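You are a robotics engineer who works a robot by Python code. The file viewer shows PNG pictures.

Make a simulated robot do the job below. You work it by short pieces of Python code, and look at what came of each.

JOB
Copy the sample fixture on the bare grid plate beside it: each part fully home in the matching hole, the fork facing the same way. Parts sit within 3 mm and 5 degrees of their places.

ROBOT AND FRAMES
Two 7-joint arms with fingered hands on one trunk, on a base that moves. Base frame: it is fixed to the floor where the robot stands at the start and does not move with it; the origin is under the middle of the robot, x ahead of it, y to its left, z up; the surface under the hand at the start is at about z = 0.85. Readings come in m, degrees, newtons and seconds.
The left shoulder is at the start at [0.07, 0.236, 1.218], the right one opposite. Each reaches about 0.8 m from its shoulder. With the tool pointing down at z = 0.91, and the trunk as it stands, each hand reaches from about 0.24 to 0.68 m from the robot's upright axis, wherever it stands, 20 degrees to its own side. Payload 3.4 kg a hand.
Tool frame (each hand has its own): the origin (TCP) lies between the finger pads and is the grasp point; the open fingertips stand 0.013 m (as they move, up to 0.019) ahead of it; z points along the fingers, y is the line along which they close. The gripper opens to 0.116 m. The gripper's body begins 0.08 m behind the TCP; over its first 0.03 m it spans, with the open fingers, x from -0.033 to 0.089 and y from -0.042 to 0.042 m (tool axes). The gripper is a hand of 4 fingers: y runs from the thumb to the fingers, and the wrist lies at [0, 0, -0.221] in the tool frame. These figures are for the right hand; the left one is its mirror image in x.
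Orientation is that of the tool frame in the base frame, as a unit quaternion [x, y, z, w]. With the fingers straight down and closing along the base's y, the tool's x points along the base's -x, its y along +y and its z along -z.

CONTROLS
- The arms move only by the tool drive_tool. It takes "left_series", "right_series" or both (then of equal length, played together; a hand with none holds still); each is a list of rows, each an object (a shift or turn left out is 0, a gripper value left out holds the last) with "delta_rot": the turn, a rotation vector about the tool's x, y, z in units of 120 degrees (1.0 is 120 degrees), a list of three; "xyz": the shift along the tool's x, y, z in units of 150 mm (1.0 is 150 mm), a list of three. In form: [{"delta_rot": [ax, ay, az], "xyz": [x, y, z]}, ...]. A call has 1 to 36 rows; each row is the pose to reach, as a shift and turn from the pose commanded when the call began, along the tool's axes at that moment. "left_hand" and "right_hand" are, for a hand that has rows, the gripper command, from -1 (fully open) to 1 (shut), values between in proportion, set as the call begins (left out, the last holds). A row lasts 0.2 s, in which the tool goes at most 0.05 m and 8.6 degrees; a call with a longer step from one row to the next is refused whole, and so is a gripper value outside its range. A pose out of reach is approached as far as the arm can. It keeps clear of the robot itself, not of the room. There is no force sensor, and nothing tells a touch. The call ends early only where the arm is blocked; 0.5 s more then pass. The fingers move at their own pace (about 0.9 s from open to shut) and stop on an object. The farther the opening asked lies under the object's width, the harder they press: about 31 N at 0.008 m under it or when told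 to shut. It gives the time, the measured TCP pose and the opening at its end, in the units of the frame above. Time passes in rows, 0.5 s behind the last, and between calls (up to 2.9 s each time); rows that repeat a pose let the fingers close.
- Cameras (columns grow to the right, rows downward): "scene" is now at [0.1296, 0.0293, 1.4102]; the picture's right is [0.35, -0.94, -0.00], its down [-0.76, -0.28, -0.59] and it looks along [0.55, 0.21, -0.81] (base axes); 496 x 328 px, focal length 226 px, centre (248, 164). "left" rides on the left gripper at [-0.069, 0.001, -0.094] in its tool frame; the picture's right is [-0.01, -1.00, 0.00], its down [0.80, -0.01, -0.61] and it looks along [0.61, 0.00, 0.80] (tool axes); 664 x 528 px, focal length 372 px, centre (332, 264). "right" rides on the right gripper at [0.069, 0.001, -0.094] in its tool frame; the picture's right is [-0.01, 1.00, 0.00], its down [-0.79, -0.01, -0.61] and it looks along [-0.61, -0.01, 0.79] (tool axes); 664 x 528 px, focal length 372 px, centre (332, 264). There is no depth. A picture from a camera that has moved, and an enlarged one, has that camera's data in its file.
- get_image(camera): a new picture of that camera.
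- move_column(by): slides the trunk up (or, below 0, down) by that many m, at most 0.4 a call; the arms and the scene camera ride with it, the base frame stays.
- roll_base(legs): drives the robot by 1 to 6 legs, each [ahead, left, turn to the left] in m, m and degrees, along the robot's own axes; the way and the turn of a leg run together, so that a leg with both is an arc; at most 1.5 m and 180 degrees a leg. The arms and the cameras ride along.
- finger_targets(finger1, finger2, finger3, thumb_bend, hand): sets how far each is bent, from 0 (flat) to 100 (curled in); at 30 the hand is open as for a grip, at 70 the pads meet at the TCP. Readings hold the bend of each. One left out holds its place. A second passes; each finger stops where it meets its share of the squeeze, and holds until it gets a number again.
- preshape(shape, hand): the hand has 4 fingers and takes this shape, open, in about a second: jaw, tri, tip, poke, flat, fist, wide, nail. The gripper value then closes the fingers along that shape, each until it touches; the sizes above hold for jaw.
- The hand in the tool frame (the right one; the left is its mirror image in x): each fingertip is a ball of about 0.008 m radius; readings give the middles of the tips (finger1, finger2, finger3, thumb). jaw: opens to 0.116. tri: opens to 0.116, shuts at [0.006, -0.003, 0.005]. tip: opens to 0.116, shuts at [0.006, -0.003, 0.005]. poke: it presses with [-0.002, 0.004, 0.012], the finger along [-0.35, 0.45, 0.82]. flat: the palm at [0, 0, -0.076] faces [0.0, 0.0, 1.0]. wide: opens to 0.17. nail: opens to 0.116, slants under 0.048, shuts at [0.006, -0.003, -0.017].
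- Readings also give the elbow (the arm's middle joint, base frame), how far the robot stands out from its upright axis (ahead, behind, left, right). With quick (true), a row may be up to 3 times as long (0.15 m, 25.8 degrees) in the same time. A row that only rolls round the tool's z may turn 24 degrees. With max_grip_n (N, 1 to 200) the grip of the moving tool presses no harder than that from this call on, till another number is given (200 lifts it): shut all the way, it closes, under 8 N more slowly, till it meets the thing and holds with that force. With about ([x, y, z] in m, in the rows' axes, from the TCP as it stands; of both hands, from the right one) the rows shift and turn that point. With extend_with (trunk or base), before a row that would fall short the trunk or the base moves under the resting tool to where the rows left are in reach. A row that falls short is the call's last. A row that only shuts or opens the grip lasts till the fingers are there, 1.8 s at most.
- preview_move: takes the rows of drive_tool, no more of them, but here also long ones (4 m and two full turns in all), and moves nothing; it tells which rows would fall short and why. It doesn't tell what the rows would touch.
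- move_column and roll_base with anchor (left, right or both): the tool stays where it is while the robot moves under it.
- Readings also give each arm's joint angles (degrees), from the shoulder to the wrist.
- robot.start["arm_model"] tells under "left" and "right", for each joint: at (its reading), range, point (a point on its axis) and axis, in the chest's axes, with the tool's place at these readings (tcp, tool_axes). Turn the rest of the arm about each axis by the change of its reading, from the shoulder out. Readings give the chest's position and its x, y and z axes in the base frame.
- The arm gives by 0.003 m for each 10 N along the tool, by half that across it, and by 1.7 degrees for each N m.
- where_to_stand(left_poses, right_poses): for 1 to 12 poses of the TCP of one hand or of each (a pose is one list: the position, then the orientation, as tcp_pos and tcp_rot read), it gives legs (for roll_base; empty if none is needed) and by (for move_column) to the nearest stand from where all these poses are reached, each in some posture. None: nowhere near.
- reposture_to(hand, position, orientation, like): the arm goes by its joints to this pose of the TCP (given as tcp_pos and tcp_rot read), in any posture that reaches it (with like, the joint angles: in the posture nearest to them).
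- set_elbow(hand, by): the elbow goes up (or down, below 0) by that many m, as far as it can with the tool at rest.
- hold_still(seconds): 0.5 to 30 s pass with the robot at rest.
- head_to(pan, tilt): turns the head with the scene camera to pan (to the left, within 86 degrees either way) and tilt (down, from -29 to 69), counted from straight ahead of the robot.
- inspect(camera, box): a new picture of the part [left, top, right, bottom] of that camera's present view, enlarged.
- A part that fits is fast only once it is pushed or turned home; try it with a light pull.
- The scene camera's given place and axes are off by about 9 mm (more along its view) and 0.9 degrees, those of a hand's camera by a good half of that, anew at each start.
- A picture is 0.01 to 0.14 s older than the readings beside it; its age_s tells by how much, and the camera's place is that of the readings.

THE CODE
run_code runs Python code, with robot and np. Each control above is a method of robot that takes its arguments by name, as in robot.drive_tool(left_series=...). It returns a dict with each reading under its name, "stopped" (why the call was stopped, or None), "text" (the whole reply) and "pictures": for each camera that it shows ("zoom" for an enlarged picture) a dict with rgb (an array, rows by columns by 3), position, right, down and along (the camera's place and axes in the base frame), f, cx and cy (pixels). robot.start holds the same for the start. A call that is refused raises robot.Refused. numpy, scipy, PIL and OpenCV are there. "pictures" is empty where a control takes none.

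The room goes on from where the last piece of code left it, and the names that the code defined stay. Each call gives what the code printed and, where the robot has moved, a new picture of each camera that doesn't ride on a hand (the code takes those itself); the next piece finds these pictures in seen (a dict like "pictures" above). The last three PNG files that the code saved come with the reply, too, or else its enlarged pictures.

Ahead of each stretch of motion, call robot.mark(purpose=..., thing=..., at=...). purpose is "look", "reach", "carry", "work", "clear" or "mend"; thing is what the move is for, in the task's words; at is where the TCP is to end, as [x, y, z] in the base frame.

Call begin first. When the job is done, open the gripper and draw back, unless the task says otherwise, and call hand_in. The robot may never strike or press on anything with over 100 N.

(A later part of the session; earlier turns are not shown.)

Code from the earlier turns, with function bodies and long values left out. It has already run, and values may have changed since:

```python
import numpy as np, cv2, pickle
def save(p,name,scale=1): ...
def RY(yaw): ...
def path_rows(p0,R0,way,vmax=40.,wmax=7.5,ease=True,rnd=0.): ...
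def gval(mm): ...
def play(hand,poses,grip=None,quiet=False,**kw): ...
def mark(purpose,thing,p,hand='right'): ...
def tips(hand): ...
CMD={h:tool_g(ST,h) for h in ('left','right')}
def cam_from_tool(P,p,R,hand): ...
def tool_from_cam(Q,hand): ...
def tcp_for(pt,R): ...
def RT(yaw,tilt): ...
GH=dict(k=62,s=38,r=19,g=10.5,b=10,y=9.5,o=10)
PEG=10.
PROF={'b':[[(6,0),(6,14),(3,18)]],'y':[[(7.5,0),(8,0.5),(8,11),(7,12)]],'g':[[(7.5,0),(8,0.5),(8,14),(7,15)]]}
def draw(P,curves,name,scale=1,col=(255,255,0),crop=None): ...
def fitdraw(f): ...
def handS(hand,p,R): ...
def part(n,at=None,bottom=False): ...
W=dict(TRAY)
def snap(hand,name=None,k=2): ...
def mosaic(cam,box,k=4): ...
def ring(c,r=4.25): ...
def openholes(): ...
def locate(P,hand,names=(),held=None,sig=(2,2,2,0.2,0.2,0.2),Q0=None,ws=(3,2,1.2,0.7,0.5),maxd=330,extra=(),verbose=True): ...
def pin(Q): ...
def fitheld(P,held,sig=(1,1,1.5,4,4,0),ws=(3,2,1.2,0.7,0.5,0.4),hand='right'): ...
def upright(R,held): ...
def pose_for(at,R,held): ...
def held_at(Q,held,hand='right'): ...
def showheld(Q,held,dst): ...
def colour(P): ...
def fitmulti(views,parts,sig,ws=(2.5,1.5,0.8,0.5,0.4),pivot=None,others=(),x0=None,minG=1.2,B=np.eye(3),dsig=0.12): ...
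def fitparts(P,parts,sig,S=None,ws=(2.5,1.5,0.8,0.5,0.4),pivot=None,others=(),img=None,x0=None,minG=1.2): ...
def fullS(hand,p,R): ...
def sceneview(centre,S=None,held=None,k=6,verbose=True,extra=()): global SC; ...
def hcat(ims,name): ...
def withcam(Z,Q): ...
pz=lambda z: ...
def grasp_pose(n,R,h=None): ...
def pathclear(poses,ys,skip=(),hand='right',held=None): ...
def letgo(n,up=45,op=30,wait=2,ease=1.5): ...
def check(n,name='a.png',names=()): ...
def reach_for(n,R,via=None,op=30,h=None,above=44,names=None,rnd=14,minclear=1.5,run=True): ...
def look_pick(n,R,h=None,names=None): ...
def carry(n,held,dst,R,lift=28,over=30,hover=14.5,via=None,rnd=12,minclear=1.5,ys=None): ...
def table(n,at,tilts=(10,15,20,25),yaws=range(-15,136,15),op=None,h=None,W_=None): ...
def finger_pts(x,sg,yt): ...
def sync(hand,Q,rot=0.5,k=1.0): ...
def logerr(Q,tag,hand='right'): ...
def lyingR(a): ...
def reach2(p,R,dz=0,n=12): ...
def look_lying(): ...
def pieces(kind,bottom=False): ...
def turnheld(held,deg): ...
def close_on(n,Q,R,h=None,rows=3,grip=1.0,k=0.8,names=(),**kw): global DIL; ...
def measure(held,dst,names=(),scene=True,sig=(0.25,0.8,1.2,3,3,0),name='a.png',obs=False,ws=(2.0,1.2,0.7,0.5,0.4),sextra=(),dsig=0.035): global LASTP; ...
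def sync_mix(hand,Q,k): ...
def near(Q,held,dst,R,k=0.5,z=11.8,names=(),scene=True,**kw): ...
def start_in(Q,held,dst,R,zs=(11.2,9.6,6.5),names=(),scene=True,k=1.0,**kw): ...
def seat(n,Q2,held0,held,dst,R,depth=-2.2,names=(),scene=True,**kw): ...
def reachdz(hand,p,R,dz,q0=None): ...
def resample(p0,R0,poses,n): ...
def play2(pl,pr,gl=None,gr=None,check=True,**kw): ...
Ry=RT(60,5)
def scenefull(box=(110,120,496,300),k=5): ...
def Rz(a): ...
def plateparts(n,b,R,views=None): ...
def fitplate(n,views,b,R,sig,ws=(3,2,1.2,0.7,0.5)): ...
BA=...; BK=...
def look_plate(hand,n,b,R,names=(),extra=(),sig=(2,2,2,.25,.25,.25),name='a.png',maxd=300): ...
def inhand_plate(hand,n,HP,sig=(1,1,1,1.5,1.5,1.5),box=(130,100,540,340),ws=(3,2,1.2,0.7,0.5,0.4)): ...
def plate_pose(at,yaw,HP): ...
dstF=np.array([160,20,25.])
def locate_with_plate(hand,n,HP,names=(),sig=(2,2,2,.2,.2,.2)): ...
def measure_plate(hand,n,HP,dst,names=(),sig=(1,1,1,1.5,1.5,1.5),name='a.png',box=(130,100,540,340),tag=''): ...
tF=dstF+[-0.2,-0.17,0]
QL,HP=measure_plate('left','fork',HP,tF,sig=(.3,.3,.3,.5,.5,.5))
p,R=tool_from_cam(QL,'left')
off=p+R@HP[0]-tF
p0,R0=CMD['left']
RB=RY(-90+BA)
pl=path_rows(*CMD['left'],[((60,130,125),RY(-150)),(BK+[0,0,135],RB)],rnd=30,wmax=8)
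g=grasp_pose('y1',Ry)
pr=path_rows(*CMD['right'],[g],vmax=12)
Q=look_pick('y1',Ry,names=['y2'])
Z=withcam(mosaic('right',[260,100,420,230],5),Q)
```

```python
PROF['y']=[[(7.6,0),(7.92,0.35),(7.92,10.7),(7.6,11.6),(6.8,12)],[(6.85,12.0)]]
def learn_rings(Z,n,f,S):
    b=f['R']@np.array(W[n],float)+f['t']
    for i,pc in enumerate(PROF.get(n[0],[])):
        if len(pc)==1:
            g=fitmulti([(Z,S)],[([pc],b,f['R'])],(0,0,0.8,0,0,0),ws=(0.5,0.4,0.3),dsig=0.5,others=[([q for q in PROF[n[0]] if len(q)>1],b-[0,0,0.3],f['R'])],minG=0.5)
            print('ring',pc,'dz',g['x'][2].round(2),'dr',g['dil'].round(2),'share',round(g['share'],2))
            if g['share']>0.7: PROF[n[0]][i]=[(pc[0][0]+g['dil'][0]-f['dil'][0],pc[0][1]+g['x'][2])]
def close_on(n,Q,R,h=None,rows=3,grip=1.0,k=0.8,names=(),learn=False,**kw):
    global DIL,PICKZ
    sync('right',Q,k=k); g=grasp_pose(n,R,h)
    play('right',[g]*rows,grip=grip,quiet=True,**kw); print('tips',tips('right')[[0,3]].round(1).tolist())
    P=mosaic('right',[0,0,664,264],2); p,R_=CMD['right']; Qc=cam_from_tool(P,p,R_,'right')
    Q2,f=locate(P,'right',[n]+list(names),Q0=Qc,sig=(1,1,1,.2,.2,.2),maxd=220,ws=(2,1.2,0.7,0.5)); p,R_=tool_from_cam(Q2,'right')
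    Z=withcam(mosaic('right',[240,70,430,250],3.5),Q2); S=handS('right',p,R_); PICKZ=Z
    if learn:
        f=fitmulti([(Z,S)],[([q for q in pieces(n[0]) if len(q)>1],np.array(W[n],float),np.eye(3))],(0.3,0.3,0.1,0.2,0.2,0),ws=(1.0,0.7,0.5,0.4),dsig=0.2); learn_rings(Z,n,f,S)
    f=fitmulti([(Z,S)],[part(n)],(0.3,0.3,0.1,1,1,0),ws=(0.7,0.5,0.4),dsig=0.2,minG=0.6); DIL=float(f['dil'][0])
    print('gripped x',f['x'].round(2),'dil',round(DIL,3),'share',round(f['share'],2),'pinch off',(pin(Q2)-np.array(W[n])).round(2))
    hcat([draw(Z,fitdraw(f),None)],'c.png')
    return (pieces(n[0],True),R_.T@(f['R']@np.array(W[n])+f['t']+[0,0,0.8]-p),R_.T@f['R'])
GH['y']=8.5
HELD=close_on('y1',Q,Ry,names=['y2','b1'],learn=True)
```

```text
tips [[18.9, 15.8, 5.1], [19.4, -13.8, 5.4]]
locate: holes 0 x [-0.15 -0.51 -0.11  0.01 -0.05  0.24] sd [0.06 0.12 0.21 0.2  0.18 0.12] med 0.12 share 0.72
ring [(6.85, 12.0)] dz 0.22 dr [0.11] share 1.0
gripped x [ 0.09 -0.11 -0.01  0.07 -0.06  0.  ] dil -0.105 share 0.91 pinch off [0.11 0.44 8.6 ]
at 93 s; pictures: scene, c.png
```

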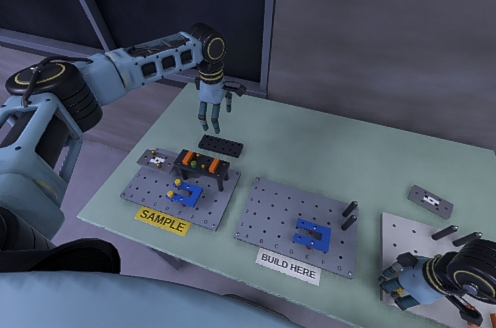

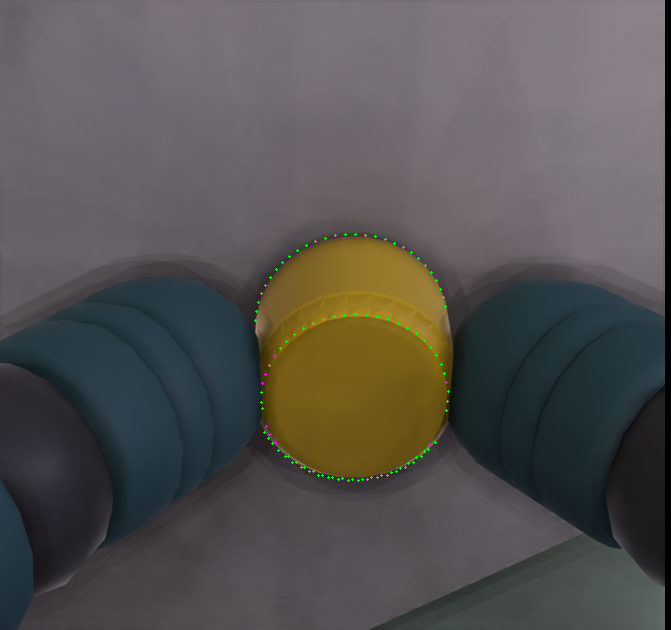

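```python
def target_hole(Q,dst,held,r=4.25):
    p,R=tool_from_cam(Q,'right'); Z=LASTP[1]; hp=(held[0],p+R@held[1],R@held[2])
    g=fitmulti([(Z,handS('right',p,R))],[ring(dst,r)],(0.6,0.6,0,0,0,0),ws=(1.0,0.7,0.5,0.4),others=[hp],dsig=0.04)
    print('hole seen',len(g['pts']),'of 33 pts, off',g['x'][:2].round(2),'share',round(g['share'],2))
    return np.array(dst,float)+(g['x'][:3] if len(g['pts'])>16 and g['share']>0.75 else 0)
dst=np.array([128,0,37.])
if carry('y1',HELD,dst,Ry,lift=40,via=[pose_for((290,-28,66),Ry,HELD)],over=31,hover=20,rnd=15):
    Q,HELD=measure(HELD,dst,sig=(0.6,1.2,1.0,4,4,0)); logerr(Q,'hover y1'); dst2=target_hole(Q,dst,HELD)
```

```text
rows 10 clear (np.float64(10.0), 'fork/held', 10)
right t 95.8 pos [113.7    7.44  72.79] rot [ 4.52  2.64 59.77] err [ 1.67 -2.38  1.33] w 6.8 q [  50   27  -73  120 -125  100  113] stop None
locate: holes 7 x [-0.41  0.48  1.25 -0.11 -0.1   0.03] sd [0.07 0.07 0.17 0.06 0.06 0.04] med 0.04 share 0.97
scene: holes 9 x [-1.37  0.21 -0.4  -0.01 -0.04  0.03] med 0.06 share 0.9
held: x [ 0.19  0.08 -0.48 -1.24  0.1   0.  ] sd [0.25 0.08 0.46 0.88 0.48 0.  ] dil [-0.12 -0.03] share [0.95, 0] pinch in part [0.24 0.54 8.27]
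base [ 1.77 -1.24 20.44] tip [ 1.88 -1.07 10.44] lean deg [-0.62 -0.98]
  err hover y1 [ 1.89 -1.4   0.92] cum [ 0.6  -2.03  0.61] rot [-0.04  0.09 -0.05]
hole seen 18 of 33 pts, off [0.13 0.05] share 0.94
at 96 s; pictures: scene, a.png
```

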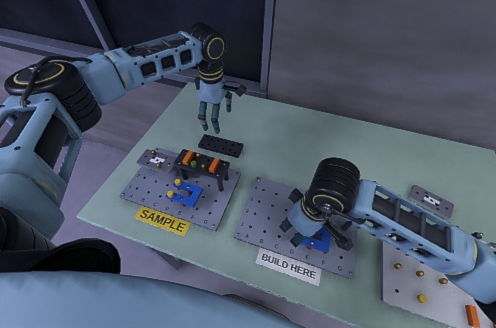

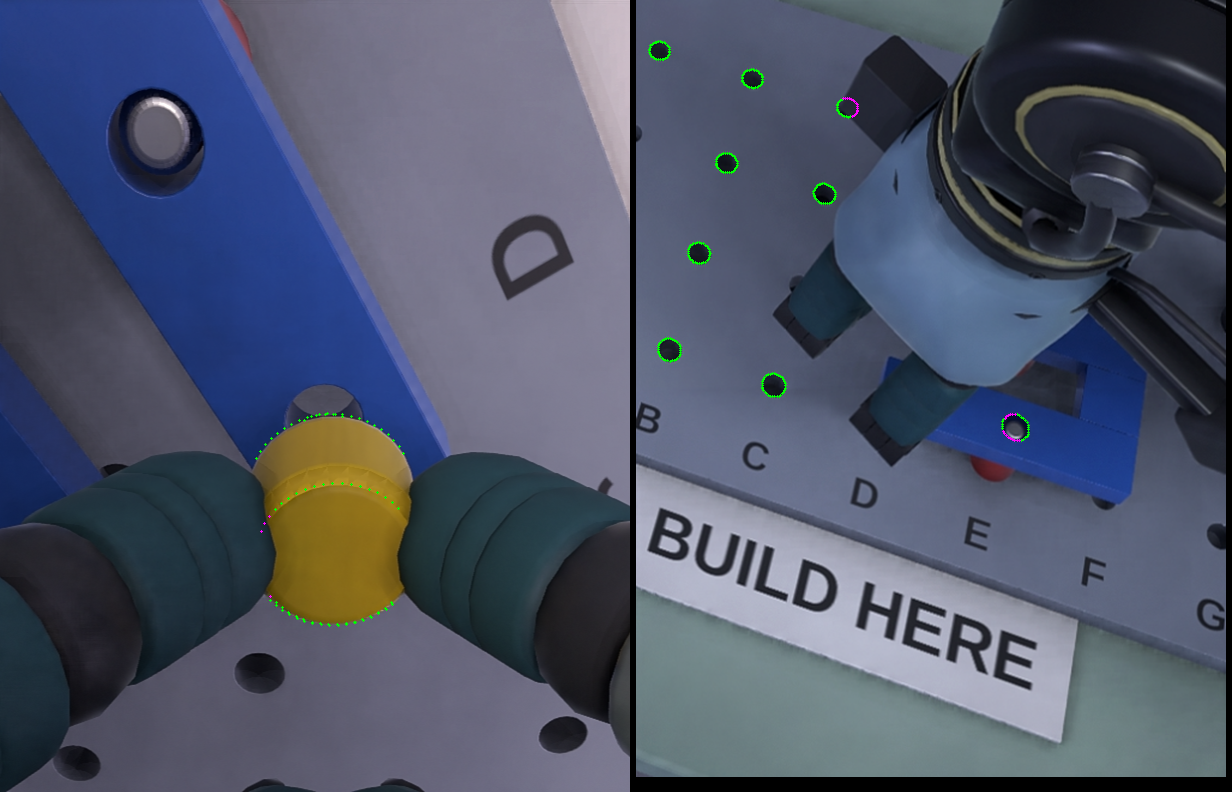

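```python
def finish(n,Q,held,dst,R,names=(),scene=True,depth=-2.0,up=36,op=28,k=0.6,release=True):
    "near, start, seat, and let go only if each step measures right"
    global HELD,QQ
    Q,held=near(Q,held,dst,R,k=k,names=names,scene=scene); HELD,QQ=held,Q
    b,a=held_at(Q,held); off=np.hypot(*(b-PEG*a-dst)[:2])
    if off>1.5:
        sync('right',Q); play('right',[pose_for(np.array(dst,float)+[0,0,11.5],R,held)],quiet=True)
        Q,held=measure(held,dst,names=names,scene=scene,sig=(0.25,0.3,0.5,1,1.5,0),ws=(1.2,0.8,0.6,0.5,0.4)); logerr(Q,'near2'); HELD,QQ=held,Q
        b,a=held_at(Q,held); off=np.hypot(*(b-PEG*a-dst)[:2])
        if off>1.5: print('still off'); return False
    Q2,H2,ok=start_in(Q,held,dst,R,names=names,scene=scene,k=0.85); QQ=Q2; print('IN',ok)
    if not ok: return False
    Q3,H3,ok=seat(n,Q2,held,H2,dst,R,depth=depth,names=names,scene=scene); QQ=Q3; print('SEATED',ok)
    if not ok: return False
    if release:
        letgo(n,up=up,op=op); QQ=check(n,'b.png',names=names); logerr(QQ,'up'); sync_mix('right',QQ,0.6)
    return True
finish('y1',Q,HELD,dst2,Ry,scene=False,depth=-1.2,k=0.7)
```

```text
locate: holes 7 x [-0.71 -0.14  0.82 -0.1  -0.09 -0.05] sd [0.06 0.06 0.16 0.06 0.06 0.04] med 0.04 share 0.99
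held: x [ 0.04 -0.   -0.07 -0.04  0.    0.  ] sd [0.16 0.08 0.29 0.68 0.47 0.  ] dil [-0.11] share [0.96] pinch in part [0.27 0.52 8.34]
base [-0.51  0.57 11.  ] tip [-0.53  0.6   1.  ] lean deg [ 0.13 -0.17]
  err near [-0.46  0.52 -0.73] cum [-0.49 -0.84 -0.4 ] rot [ 0.14  0.15 -0.07]
locate: holes 6 x [-0.78 -0.07  0.95 -0.19 -0.18  0.01] sd [0.07 0.09 0.2  0.07 0.08 0.05] med 0.05 share 0.95
held: x [ 0.01  0.02 -0.05 -0.03  0.42  0.  ] sd [0.16 0.08 0.29 0.79 0.49 0.  ] dil [-0.11] share [0.94] pinch in part [0.29 0.53 8.39]
base [0.13 0.37 7.06] tip [ 0.17  0.37 -2.94] lean deg [-0.26 -0.01]
  err in [0.11 0.38 0.61] cum [-0.32 -0.53  0.32] rot [ 0.19  0.13 -0.05]
IN True
locate: holes 4 x [-0.97  1.33  0.1  -0.23 -0.65 -0.16] sd [0.07 0.11 0.29 0.11 0.13 0.09] med 0.19 share 0.53
held: x [ 0.28  0.03  0.36  0.09 -1.17  0.  ] sd [0.17 0.08 0.31 0.79 0.46 0.  ] dil [-0.13] share [0.96] pinch in part [0.55 0.41 8.04]
base [ 0.7  -0.55 -0.28] tip [  0.51  -0.45 -10.27] lean deg [ 1.07 -0.54]
  err seat [ 1.19 -0.49  0.61] cum [ 0.77 -1.41  0.33] rot [ 0.22  0.39 -0.05]
SEATED True
right t 100.7 pos [111.49   8.54  86.99] rot [ 4.05  3.9  60.18] err [-0.94 -1.17  0.16] w 28.6 q [  50   27  -71  121 -122  101  112] stop None
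locate: holes 8 x [ 1.06 -0.37  2.11 -0.25 -0.07  0.08] sd [0.07 0.08 0.11 0.06 0.04 0.03] med 0.05 share 0.98
scene: holes 8 x [-1.04  0.04 -0.08 -0.03 -0.04  0.04] med 0.07 share 0.96
placed y1 x [0.03 0.16 0.79 0.51 1.4  0.  ] sd [0.17 0.1  0.52 0.54 0.59 0.  ] share [0.84, 0]
  err up [-0.08 -0.73 -0.36] cum [-0.51 -1.65 -0.64] rot [0.33 0.06 0.25]
at 101 s; pictures: scene, a.png, b.png
```

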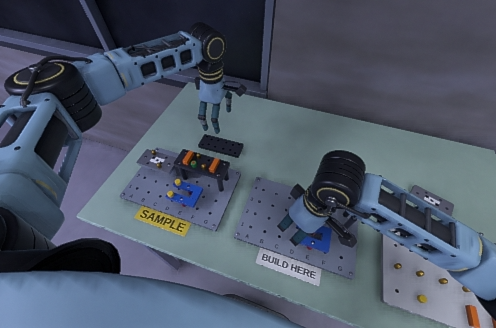

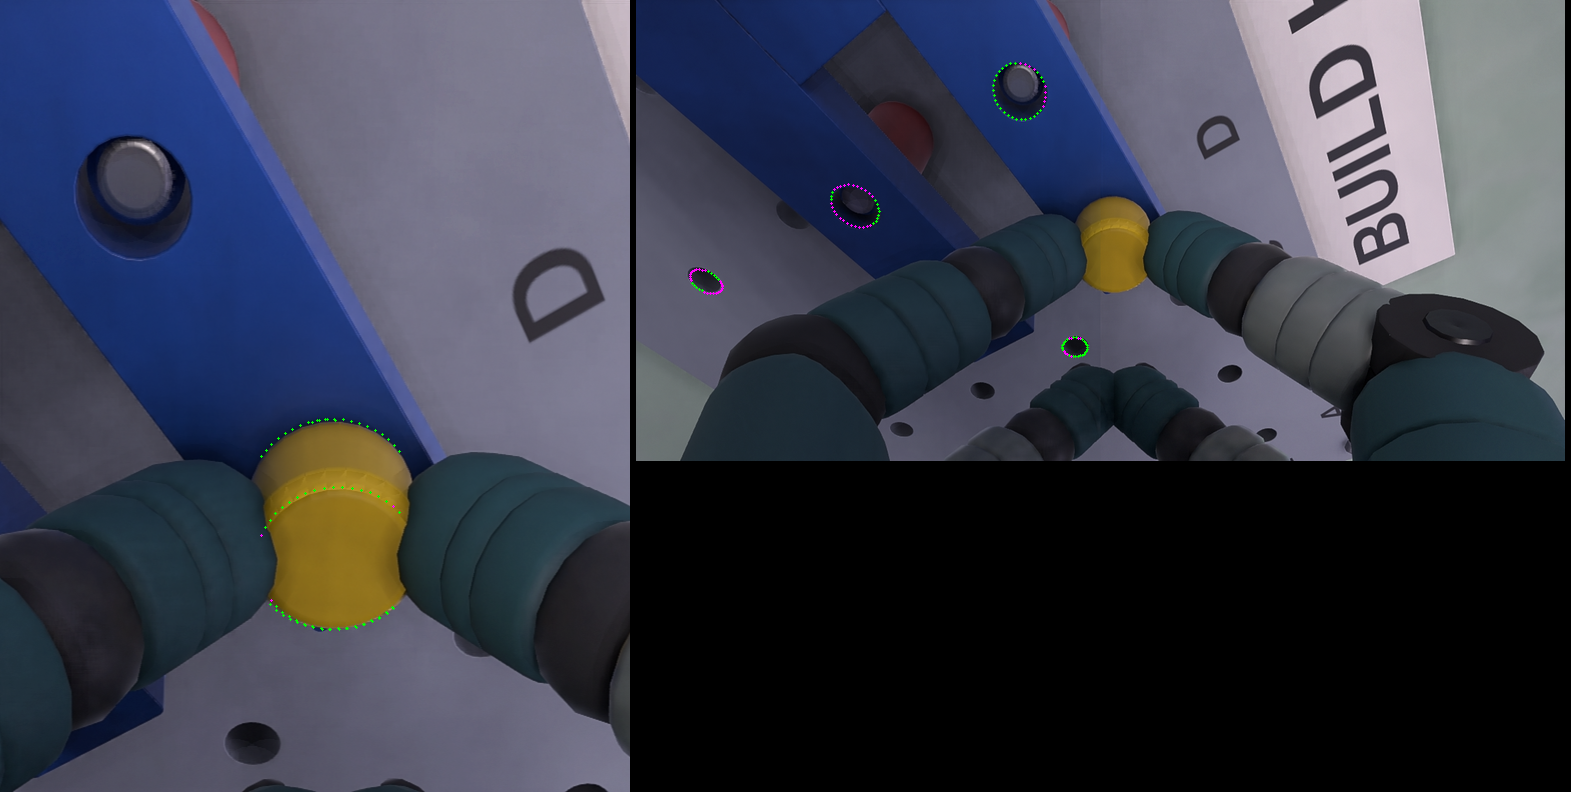

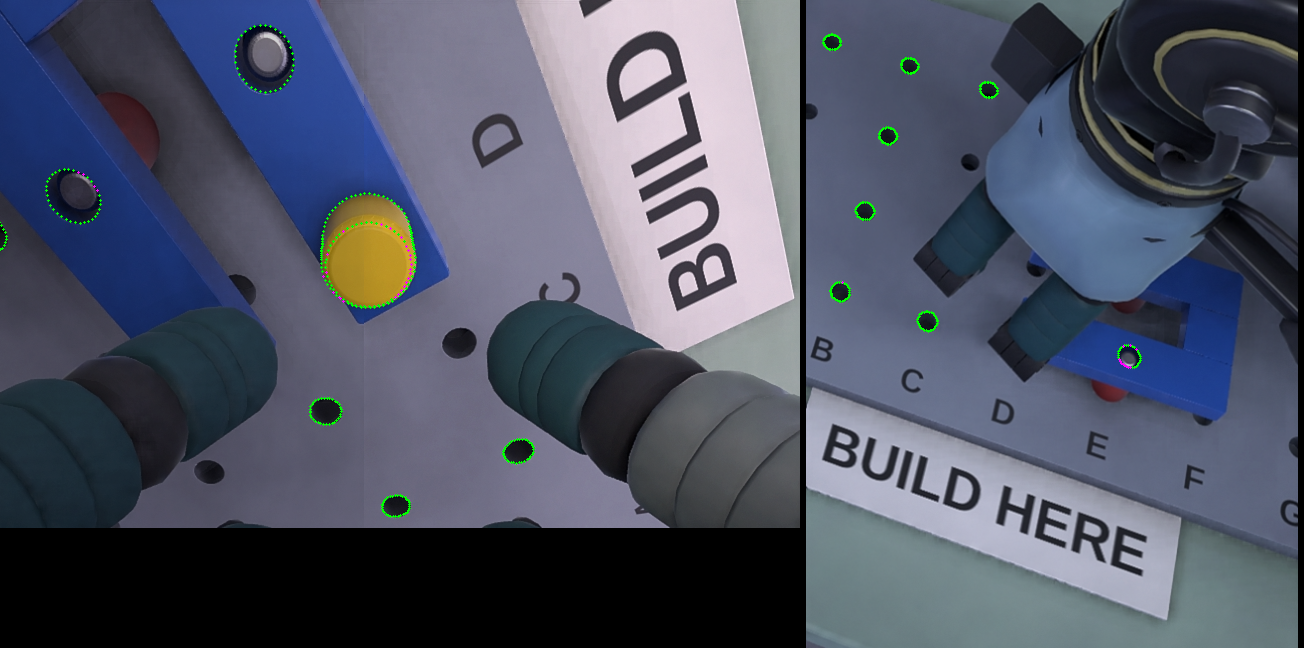

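```python
Q=reach_for('y2',Ry,via=[(tcp_for((250,-25,78),Ry),Ry)],names=['b2','b1'],above=36,op=26); logerr(Q,'pick y2')
off=pin(Q)-np.array(W['y2'])
if np.hypot(*off[:2])<3 and abs(off[2]-GH['y'])<2.5:
    HELD=close_on('y2',Q,Ry,names=['b2','b1'])
    dst=np.array([128,40,37.])
    if carry('y2',HELD,dst,Ry,lift=42,via=[pose_for((290,-22,70),Ry,HELD),pose_for((190,-2,72),Ry,HELD)],over=33,hover=21,rnd=15):
        Q,HELD=measure(HELD,dst,names=['y1'],sig=(0.6,1.2,1.0,4,4,0),scene=False,name='b.png'); logerr(Q,'hover y2'); dst2=target_hole(Q,dst,HELD)
```

```text
rows 10 clear (np.float64(5.0), 'y2', 10)
right t 103.3 pos [406.32 -25.68  16.69] rot [ 4.4   2.66 60.35] err [ 2.33 -2.43  1.55] w 25.6 q [  30   90  -65  131 -113   60   75] stop None
locate: holes 0 x [ 0.84  1.49 -0.44 -0.   -0.03  0.  ] sd [0.5  0.27 0.99 0.19 0.19 0.2 ] med 0.08 share 0.89
pinch off [ 1.47 -1.25 10.34] rot err [-0.12 -0.05  0.2 ]
  err pick y2 [ 1.47 -1.25  1.84] cum [ 0.56 -2.16  1.34] rot [-0.12 -0.05  0.2 ]
tips [[19.4, 15.0, 5.1], [18.4, -14.6, 5.5]]
locate: holes 0 x [-0.42 -0.72 -0.37 -0.02 -0.04 -0.01] sd [0.36 0.2  0.71 0.19 0.19 0.2 ] med 0.09 share 0.92
gripped x [ 0.11 -0.03 -0.01 -0.19 -0.75  0.  ] dil -0.081 share 0.92 pinch off [0.42 0.73 8.86]
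rows 12 clear (np.float64(11.0), 'fork/held', 12)
right t 107.5 pos [111.96  51.47  74.09] rot [ 4.7   3.22 59.76] err [-0.54  1.52  1.14] w 7.1 q [  52   25  -70  112 -123   98  107] stop None
locate: holes 7 x [-0.06  1.53  0.06 -0.2  -0.08  0.03] sd [0.08 0.06 0.11 0.08 0.07 0.04] med 0.11 share 0.81
held: x [ 0.19  0.3  -0.42 -1.59  1.36  0.  ] sd [0.26 0.08 0.45 0.73 0.5  0.  ] dil [-0.09] share [0.85] pinch in part [0.75 0.9  8.45]
base [-0.53  1.22 22.24] tip [-0.18  1.35 12.25] lean deg [-2.05 -0.72]
  err hover y2 [-0.5   1.29  1.66] cum [-0.23 -0.62  2.63] rot [ 0.03 -0.07 -0.27]
hole seen 30 of 33 pts, off [ 0.15 -0.18] share 1.0
at 107 s; pictures: scene, a.png, c.png, b.png
```

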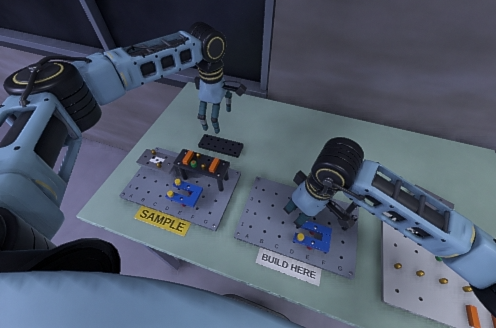

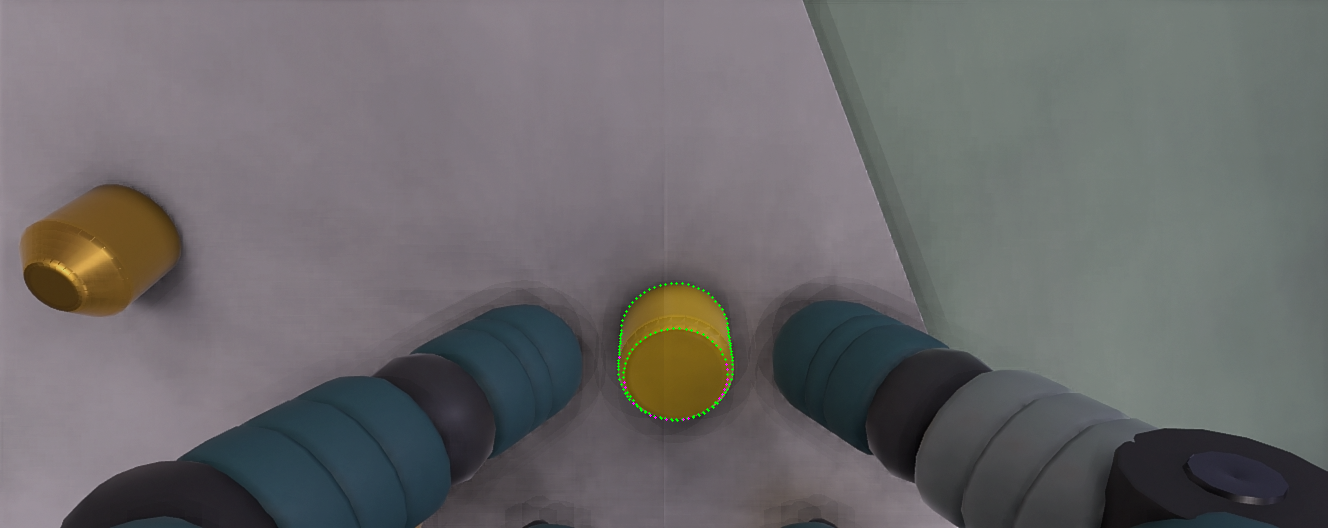

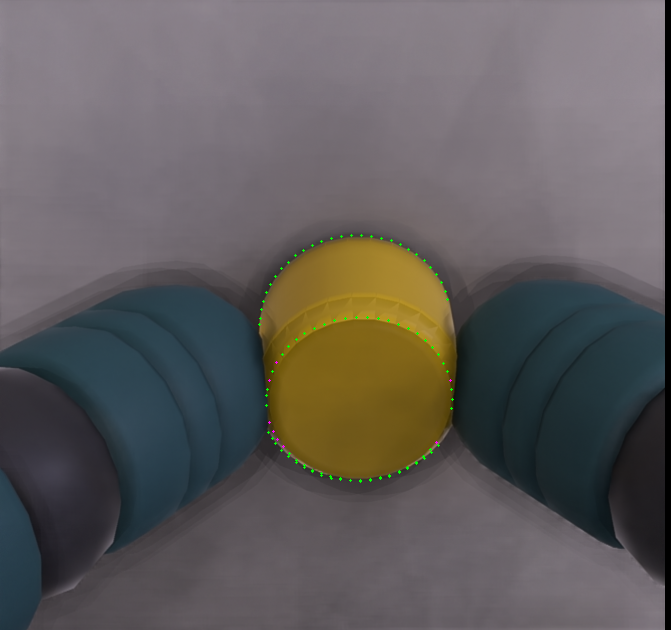

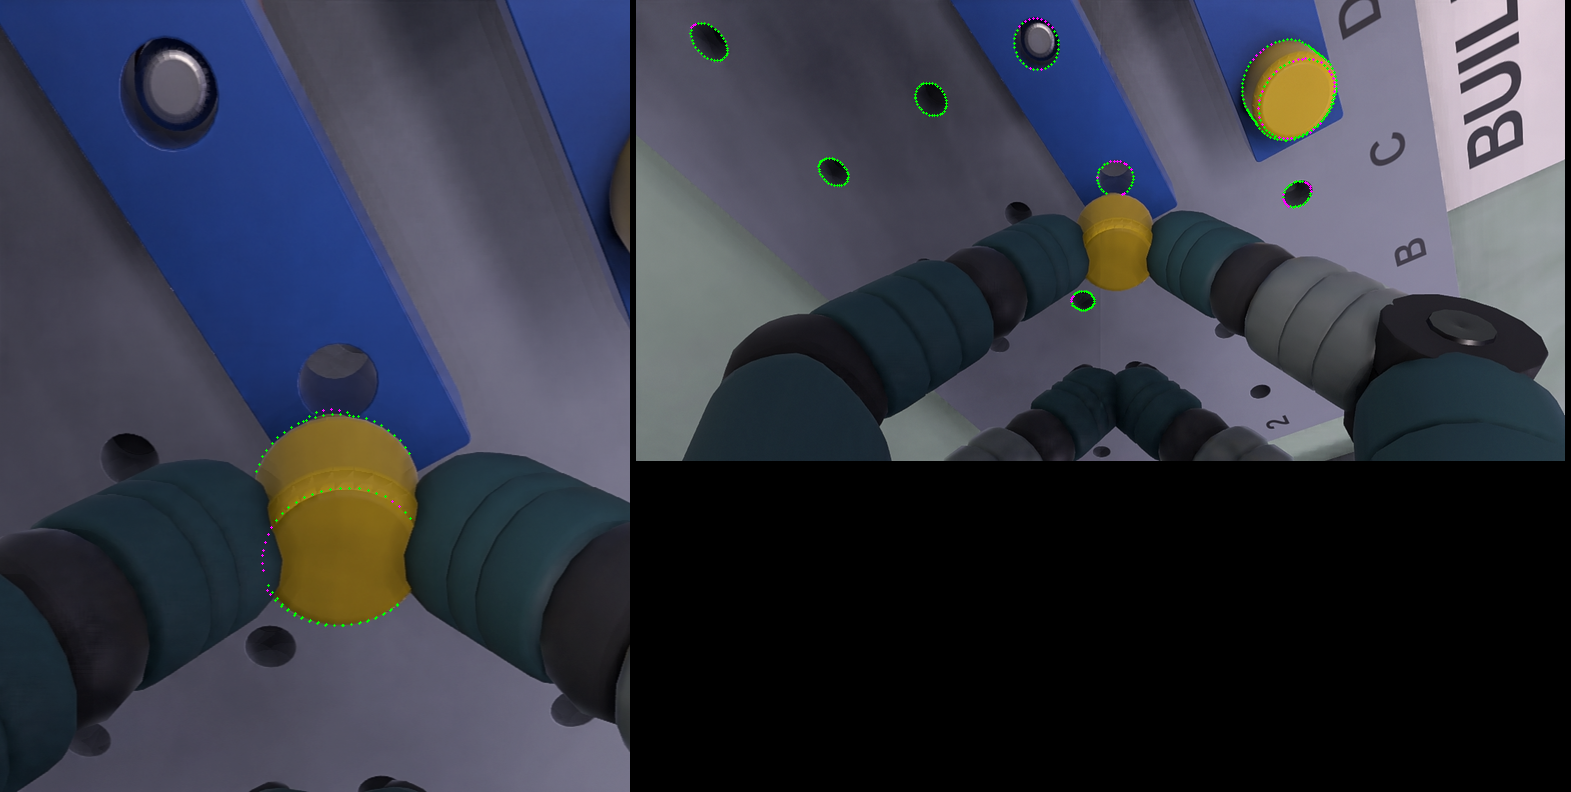

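```python
ok=finish('y2',Q,HELD,dst2,Ry,scene=False,depth=-1.0,k=0.7,op=26); print(ok)
if ok:
    GH['k']=60
    table('k3',W['k3'],tilts=(0,5,10),yaws=range(15,106,15)); table('k3',(120,80,0),tilts=(0,5,10),yaws=range(15,106,15))
    W_=dict(W); W_['k3']=(120,80,0); table('k4',W['k4'],tilts=(0,5,10),yaws=range(15,106,15),W_=W_); table('k4',(120,120,0),tilts=(0,5,10),yaws=range(15,106,15),W_=W_)
```

```text
locate: holes 6 x [-1.11  0.13  0.24 -0.16 -0.02  0.13] sd [0.06 0.07 0.11 0.06 0.06 0.04] med 0.04 share 0.97
held: x [ 0.06  0.01 -0.07  0.09 -0.07  0.  ] sd [0.17 0.08 0.28 0.61 0.47 0.  ] dil [-0.09] share [0.9] pinch in part [0.81 0.88 8.52]
base [-0.39 -0.64 10.02] tip [-0.46 -0.63  0.02] lean deg [ 0.42 -0.08]
  err near [-0.27 -0.67 -1.71] cum [-0.88 -1.04  0.04] rot [0.12 0.32 0.08]
locate: holes 5 x [-0.66 -0.66  0.6  -0.27  0.01  0.08] sd [0.07 0.09 0.24 0.1  0.08 0.06] med 0.05 share 0.99
held: x [ 0.03 -0.01 -0.06 -0.05  0.05  0.  ] sd [0.17 0.08 0.28 0.67 0.49 0.  ] dil [-0.09] share [0.84] pinch in part [0.83 0.86 8.58]
base [0.01 0.41 6.71] tip [ 0.04  0.45 -3.29] lean deg [-0.18 -0.21]
  err in [0.01 0.36 0.27] cum [-0.83 -0.59  0.56] rot [ 0.19 -0.11  0.06]
IN True
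locate: holes 4 x [-0.57 -0.03  0.43 -0.35 -0.61 -0.28] sd [0.08 0.1  0.25 0.1  0.09 0.06] med 0.07 share 0.82
held: x [ 0.05  0.07 -0.01 -0.06  0.13  0.  ] sd [0.18 0.08 0.29 0.69 0.5  0.  ] dil [-0.09] share [0.82] pinch in part [0.91 0.9  8.58]
base [-0.21 -0.16 -1.58] tip [ -0.27  -0.1  -11.58] lean deg [ 0.31 -0.33]
  err seat [-0.07  0.03 -0.52] cum [-0.91 -0.91 -0.22] rot [0.32 0.52 0.51]
SEATED False
False
at 110 s; pictures: scene, a.png
```

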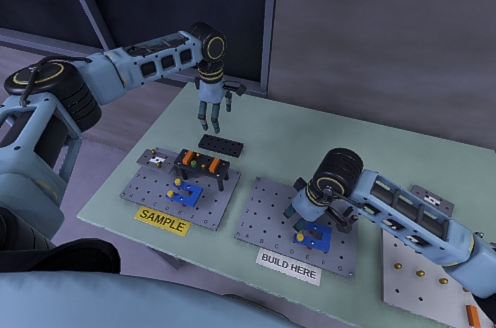

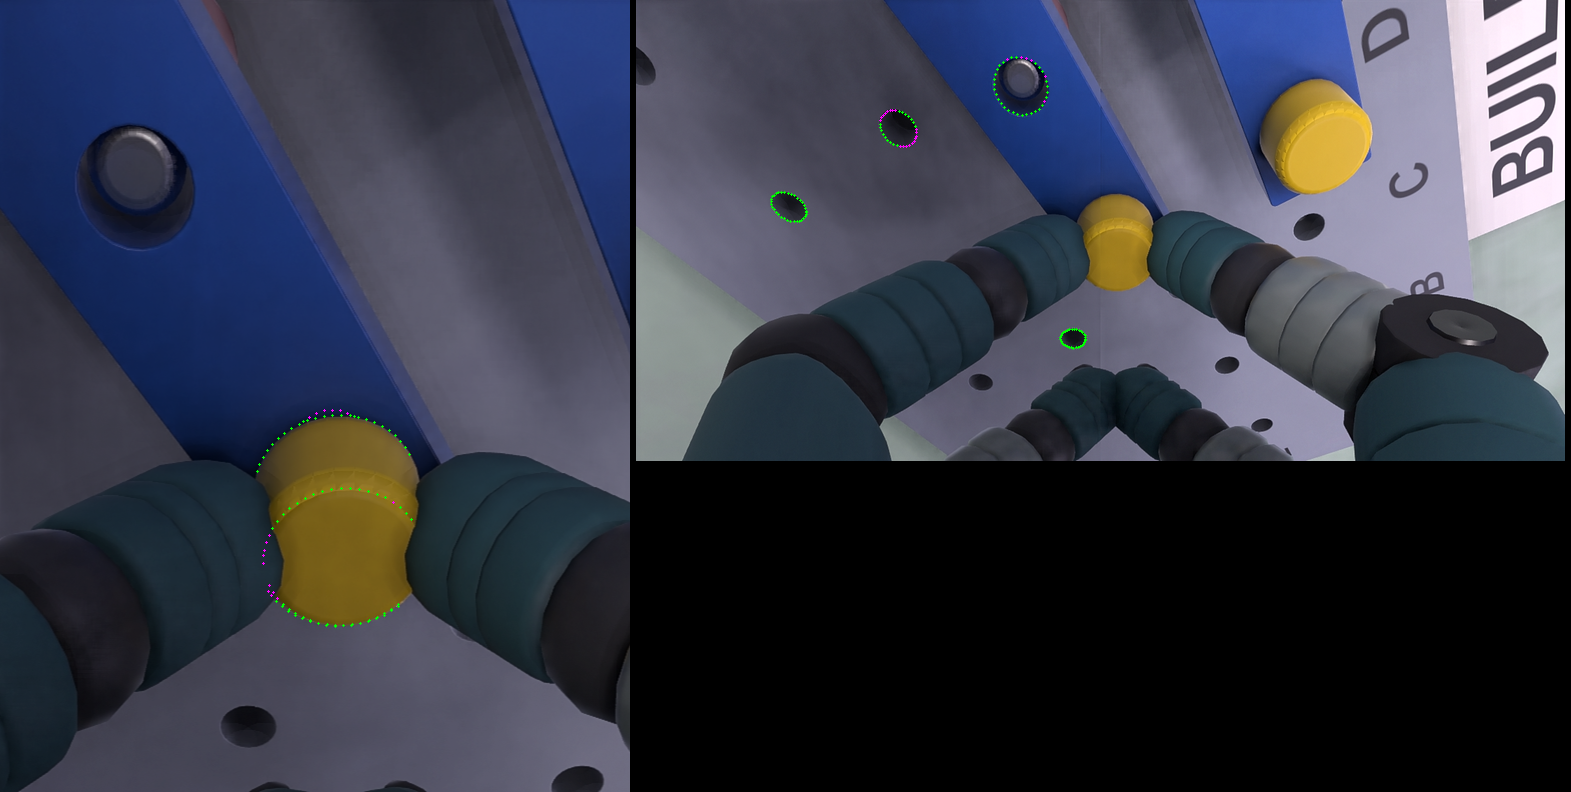

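```python
W['y2']=tuple(dst2)
letgo('y2',up=40,op=26,ease=1.2); Q=check('y2','b.png'); logerr(Q,'up'); sync_mix('right',Q,0.6)
GH['k']=60
table('k3',W['k3'],tilts=(0,5,10),yaws=range(15,106,15)); table('k3',(120,80,0),tilts=(0,5,10),yaws=range(15,106,15))
W_=dict(W); W_['k3']=(120,80,0); table('k4',W['k4'],tilts=(0,5,10),yaws=range(15,106,15),W_=W_); table('k4',(120,120,0),tilts=(0,5,10),yaws=range(15,106,15),W_=W_)
```

```text
right t 111.5 pos [113.34  49.84  92.19] rot [ 5.51  5.07 59.96] err [0.08 0.05 0.37] w 27.5 q [  52   26  -68  114 -120   98  106] stop None
locate: holes 5 x [ 0.13 -0.41  1.47  0.01 -0.11  0.08] sd [0.19 0.22 0.11 0.12 0.1  0.05] med 0.03 share 1.0
scene: holes 9 x [-1.1  -0.12  0.03 -0.03 -0.02  0.04] med 0.09 share 0.9
placed y2 x [ 0.19  0.5   0.38 -0.37  1.07  0.  ] sd [0.18 0.1  0.51 0.55 0.59 0.  ] share [0.8, 0]
  err up [ 0.2   1.71 -0.61] cum [-0.64  0.77 -0.31] rot [ 0.03 -0.07  0.16]
k3  [470, 132, 0]    15   30   45   60   75   90  105
   tilt  0            5   11   19   26   32   36   32 
   tilt  5            3   10   17   25   31   36   31 
   tilt 10            2    8   16   23   30   35   30 
k3  [120, 80, 0]     15   30   45   60   75   90  105
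   tilt  0           28   25   20   15   11    8    8 
   tilt  5           28   25   20   15   11    8    8 
   tilt 10           28   25   20   15   11    8    8 
k4  [520, 132, 0]    15   30   45   60   75   90  105
   tilt  0           16   21   25   30   35   38   35 
   tilt  5           16   20   25   30   35   38   35 
   tilt 10           16   20   25   30   35   38   35 
k4  [120, 120, 0]    15   30   45   60   75   90  105
   tilt  0           23   18   12    4   -2   -7   -2 
   tilt  5           22   17   11    3   -4   -7   -2 
   tilt 10           21   15    9    2   -6   -6   -1
at 112 s; pictures: scene, b.png
```

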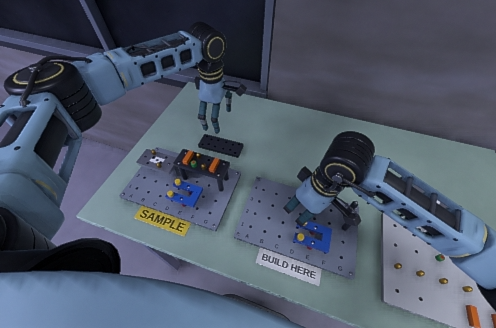

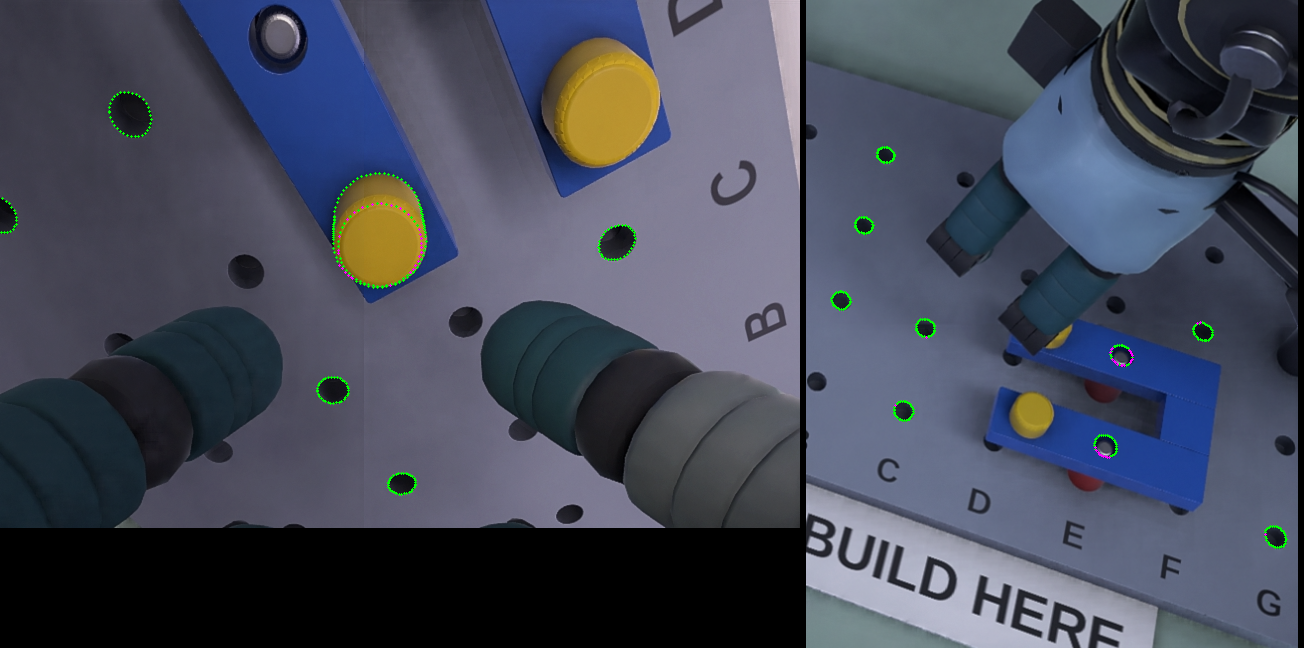

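```python
Rk=RT(45,5)
Q=reach_for('k3',Rk,via=[(tcp_for((185,55,106),RT(55,5)),RT(55,5))],names=['k4'],above=46,op=30); logerr(Q,'pick k3')
off=pin(Q)-np.array(W['k3'])
if np.hypot(*off[:2])<3 and abs(off[2]-GH['k'])<3:
    HELD=close_on('k3',Q,Rk,names=['k4'])
    dst=np.array([120,80,0.])
    if carry('k3',HELD,dst,Rk,lift=34,via=[pose_for((250,156,38),Rk,HELD),pose_for((200,150,38),Rk,HELD)],over=34,hover=18,rnd=15):
        Q,HELD=measure(HELD,dst,sig=(0.8,1.2,1.0,4,4,0),name='b.png',ws=(3.5,2,1.2,0.7,0.5,0.4)); logerr(Q,'hover k3')
```

```text
rows 12 clear (np.float64(7.0), 'k3', 12)
right t 115.3 pos [457.24 145.33  68.69] rot [ 4.6   1.98 44.97] err [ 0.32 -0.25  2.05] w 31.2 q [  44   66  -52   95 -105   83   68] stop None
locate: holes 1 x [ 0.15  0.18  0.01  0.04 -0.03 -0.01] sd [0.02 0.05 0.09 0.06 0.05 0.06] med 0.05 share 0.87
pinch off [ 1.08 -0.32 61.  ] rot err [-0.26  0.04 -0.01]
  err pick k3 [ 1.08 -0.32  1.  ] cum [0.09 0.22 0.69] rot [-0.26  0.04 -0.01]
tips [[19.6, 13.5, 5.4], [18.3, -17.4, 3.6]]
locate: holes 2 x [-0.04  1.54 -0.85 -0.1  -0.    0.05] sd [0.03 0.05 0.1  0.06 0.04 0.06] med 0.06 share 0.84
gripped x [-0.08  0.12  0.01  0.03  0.05  0.  ] dil 0.052 share 0.98 pinch off [ 0.02 -1.54 60.82]
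rows 14 clear (np.float64(18.2), 'k2/held', 10)
right t 120.7 pos [107.05  89.56  83.49] rot [ 4.81  1.72 45.07] err [ 0.08 -1.88 -1.17] w 0.1 q [  54   21  -68  104 -124   99  117] stop None
locate: holes 7 x [ 1.75 -0.82  0.77 -0.02 -0.08  0.04] sd [0.16 0.22 0.1  0.14 0.1  0.03] med 0.02 share 1.0
scene: holes 14 x [-1.04 -0.23  0.03 -0.05 -0.03  0.04] med 0.07 share 0.95
held: x [-0.19  0.93 -0.48  1.52  1.72  0.  ] sd [0.43 0.18 0.81 0.28 0.5  0.  ] dil [ 0.05 -0.02] share [0.06, 0.12] pinch in part [ 0.58 -0.85 60.46]
base [-0.55 -3.85 16.88] tip [-0.53 -4.25  6.89] lean deg [-0.09  2.31]
  err hover k3 [-0.12 -0.64 -0.69] cum [-0.24 -0.36 -0.19] rot [-0.01  0.04 -0.06]
at 121 s; pictures: scene, a.png, c.png, b.png
```

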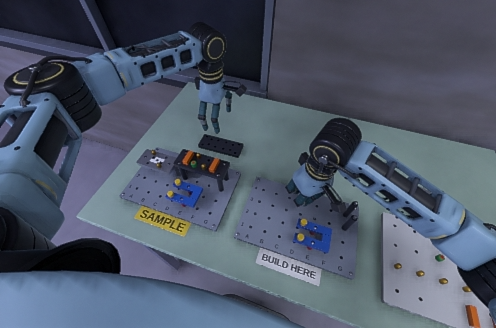

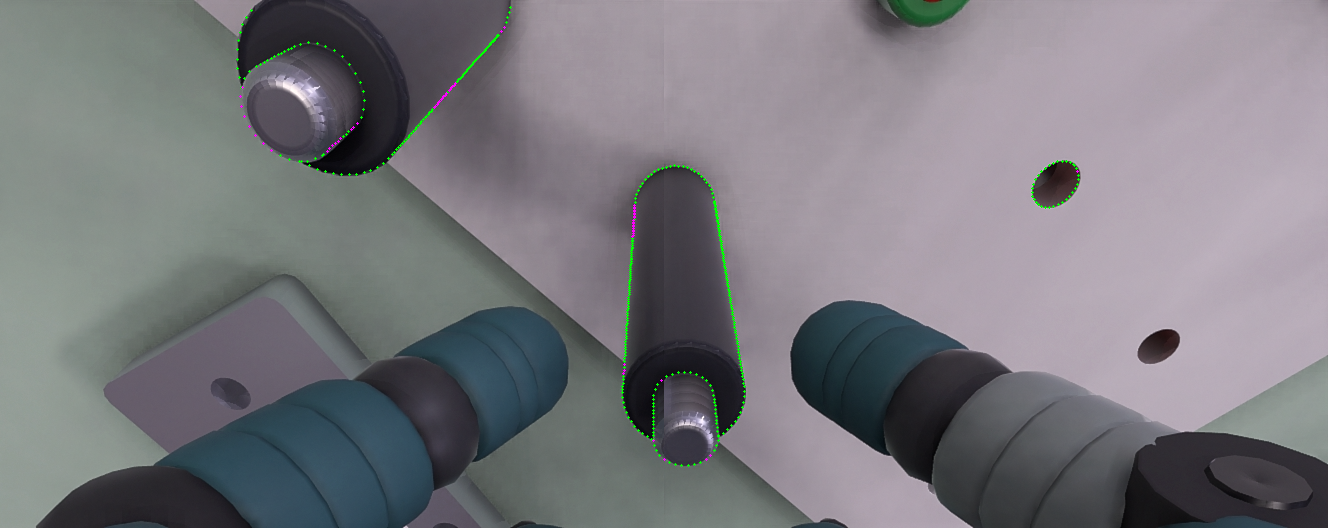

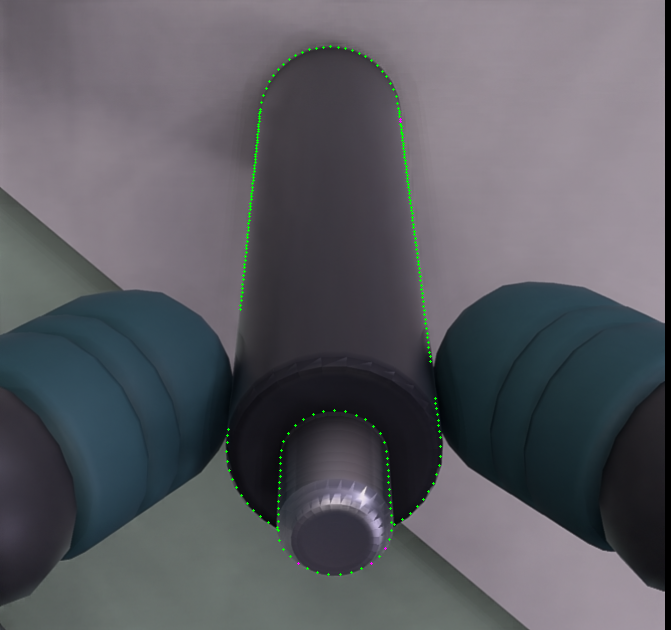

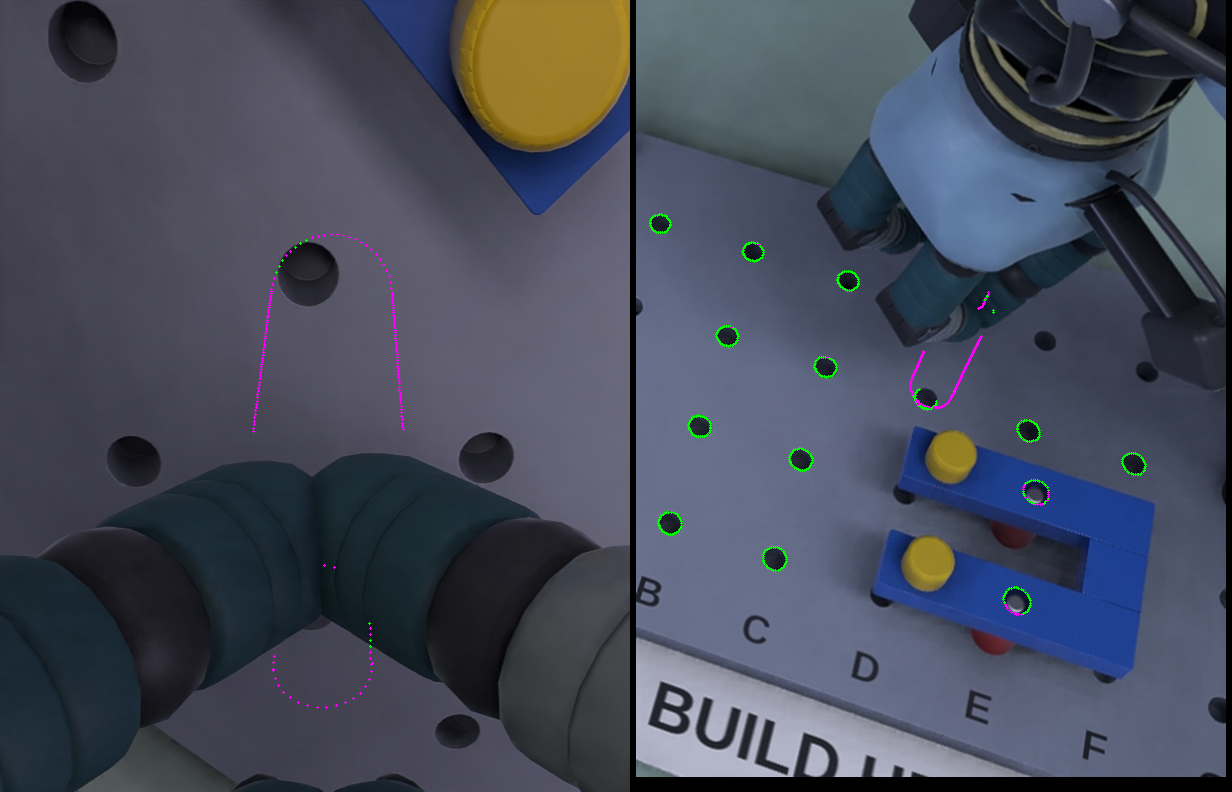

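```python
Sg=scenefull(box=(210,100,496,328),k=5); save(Sg,'a.png'); save(snap('right'),'b.png')
```

```text
holes 21 rms 0.668 r 4.183
at 121 s; pictures: a.png, b.png
```

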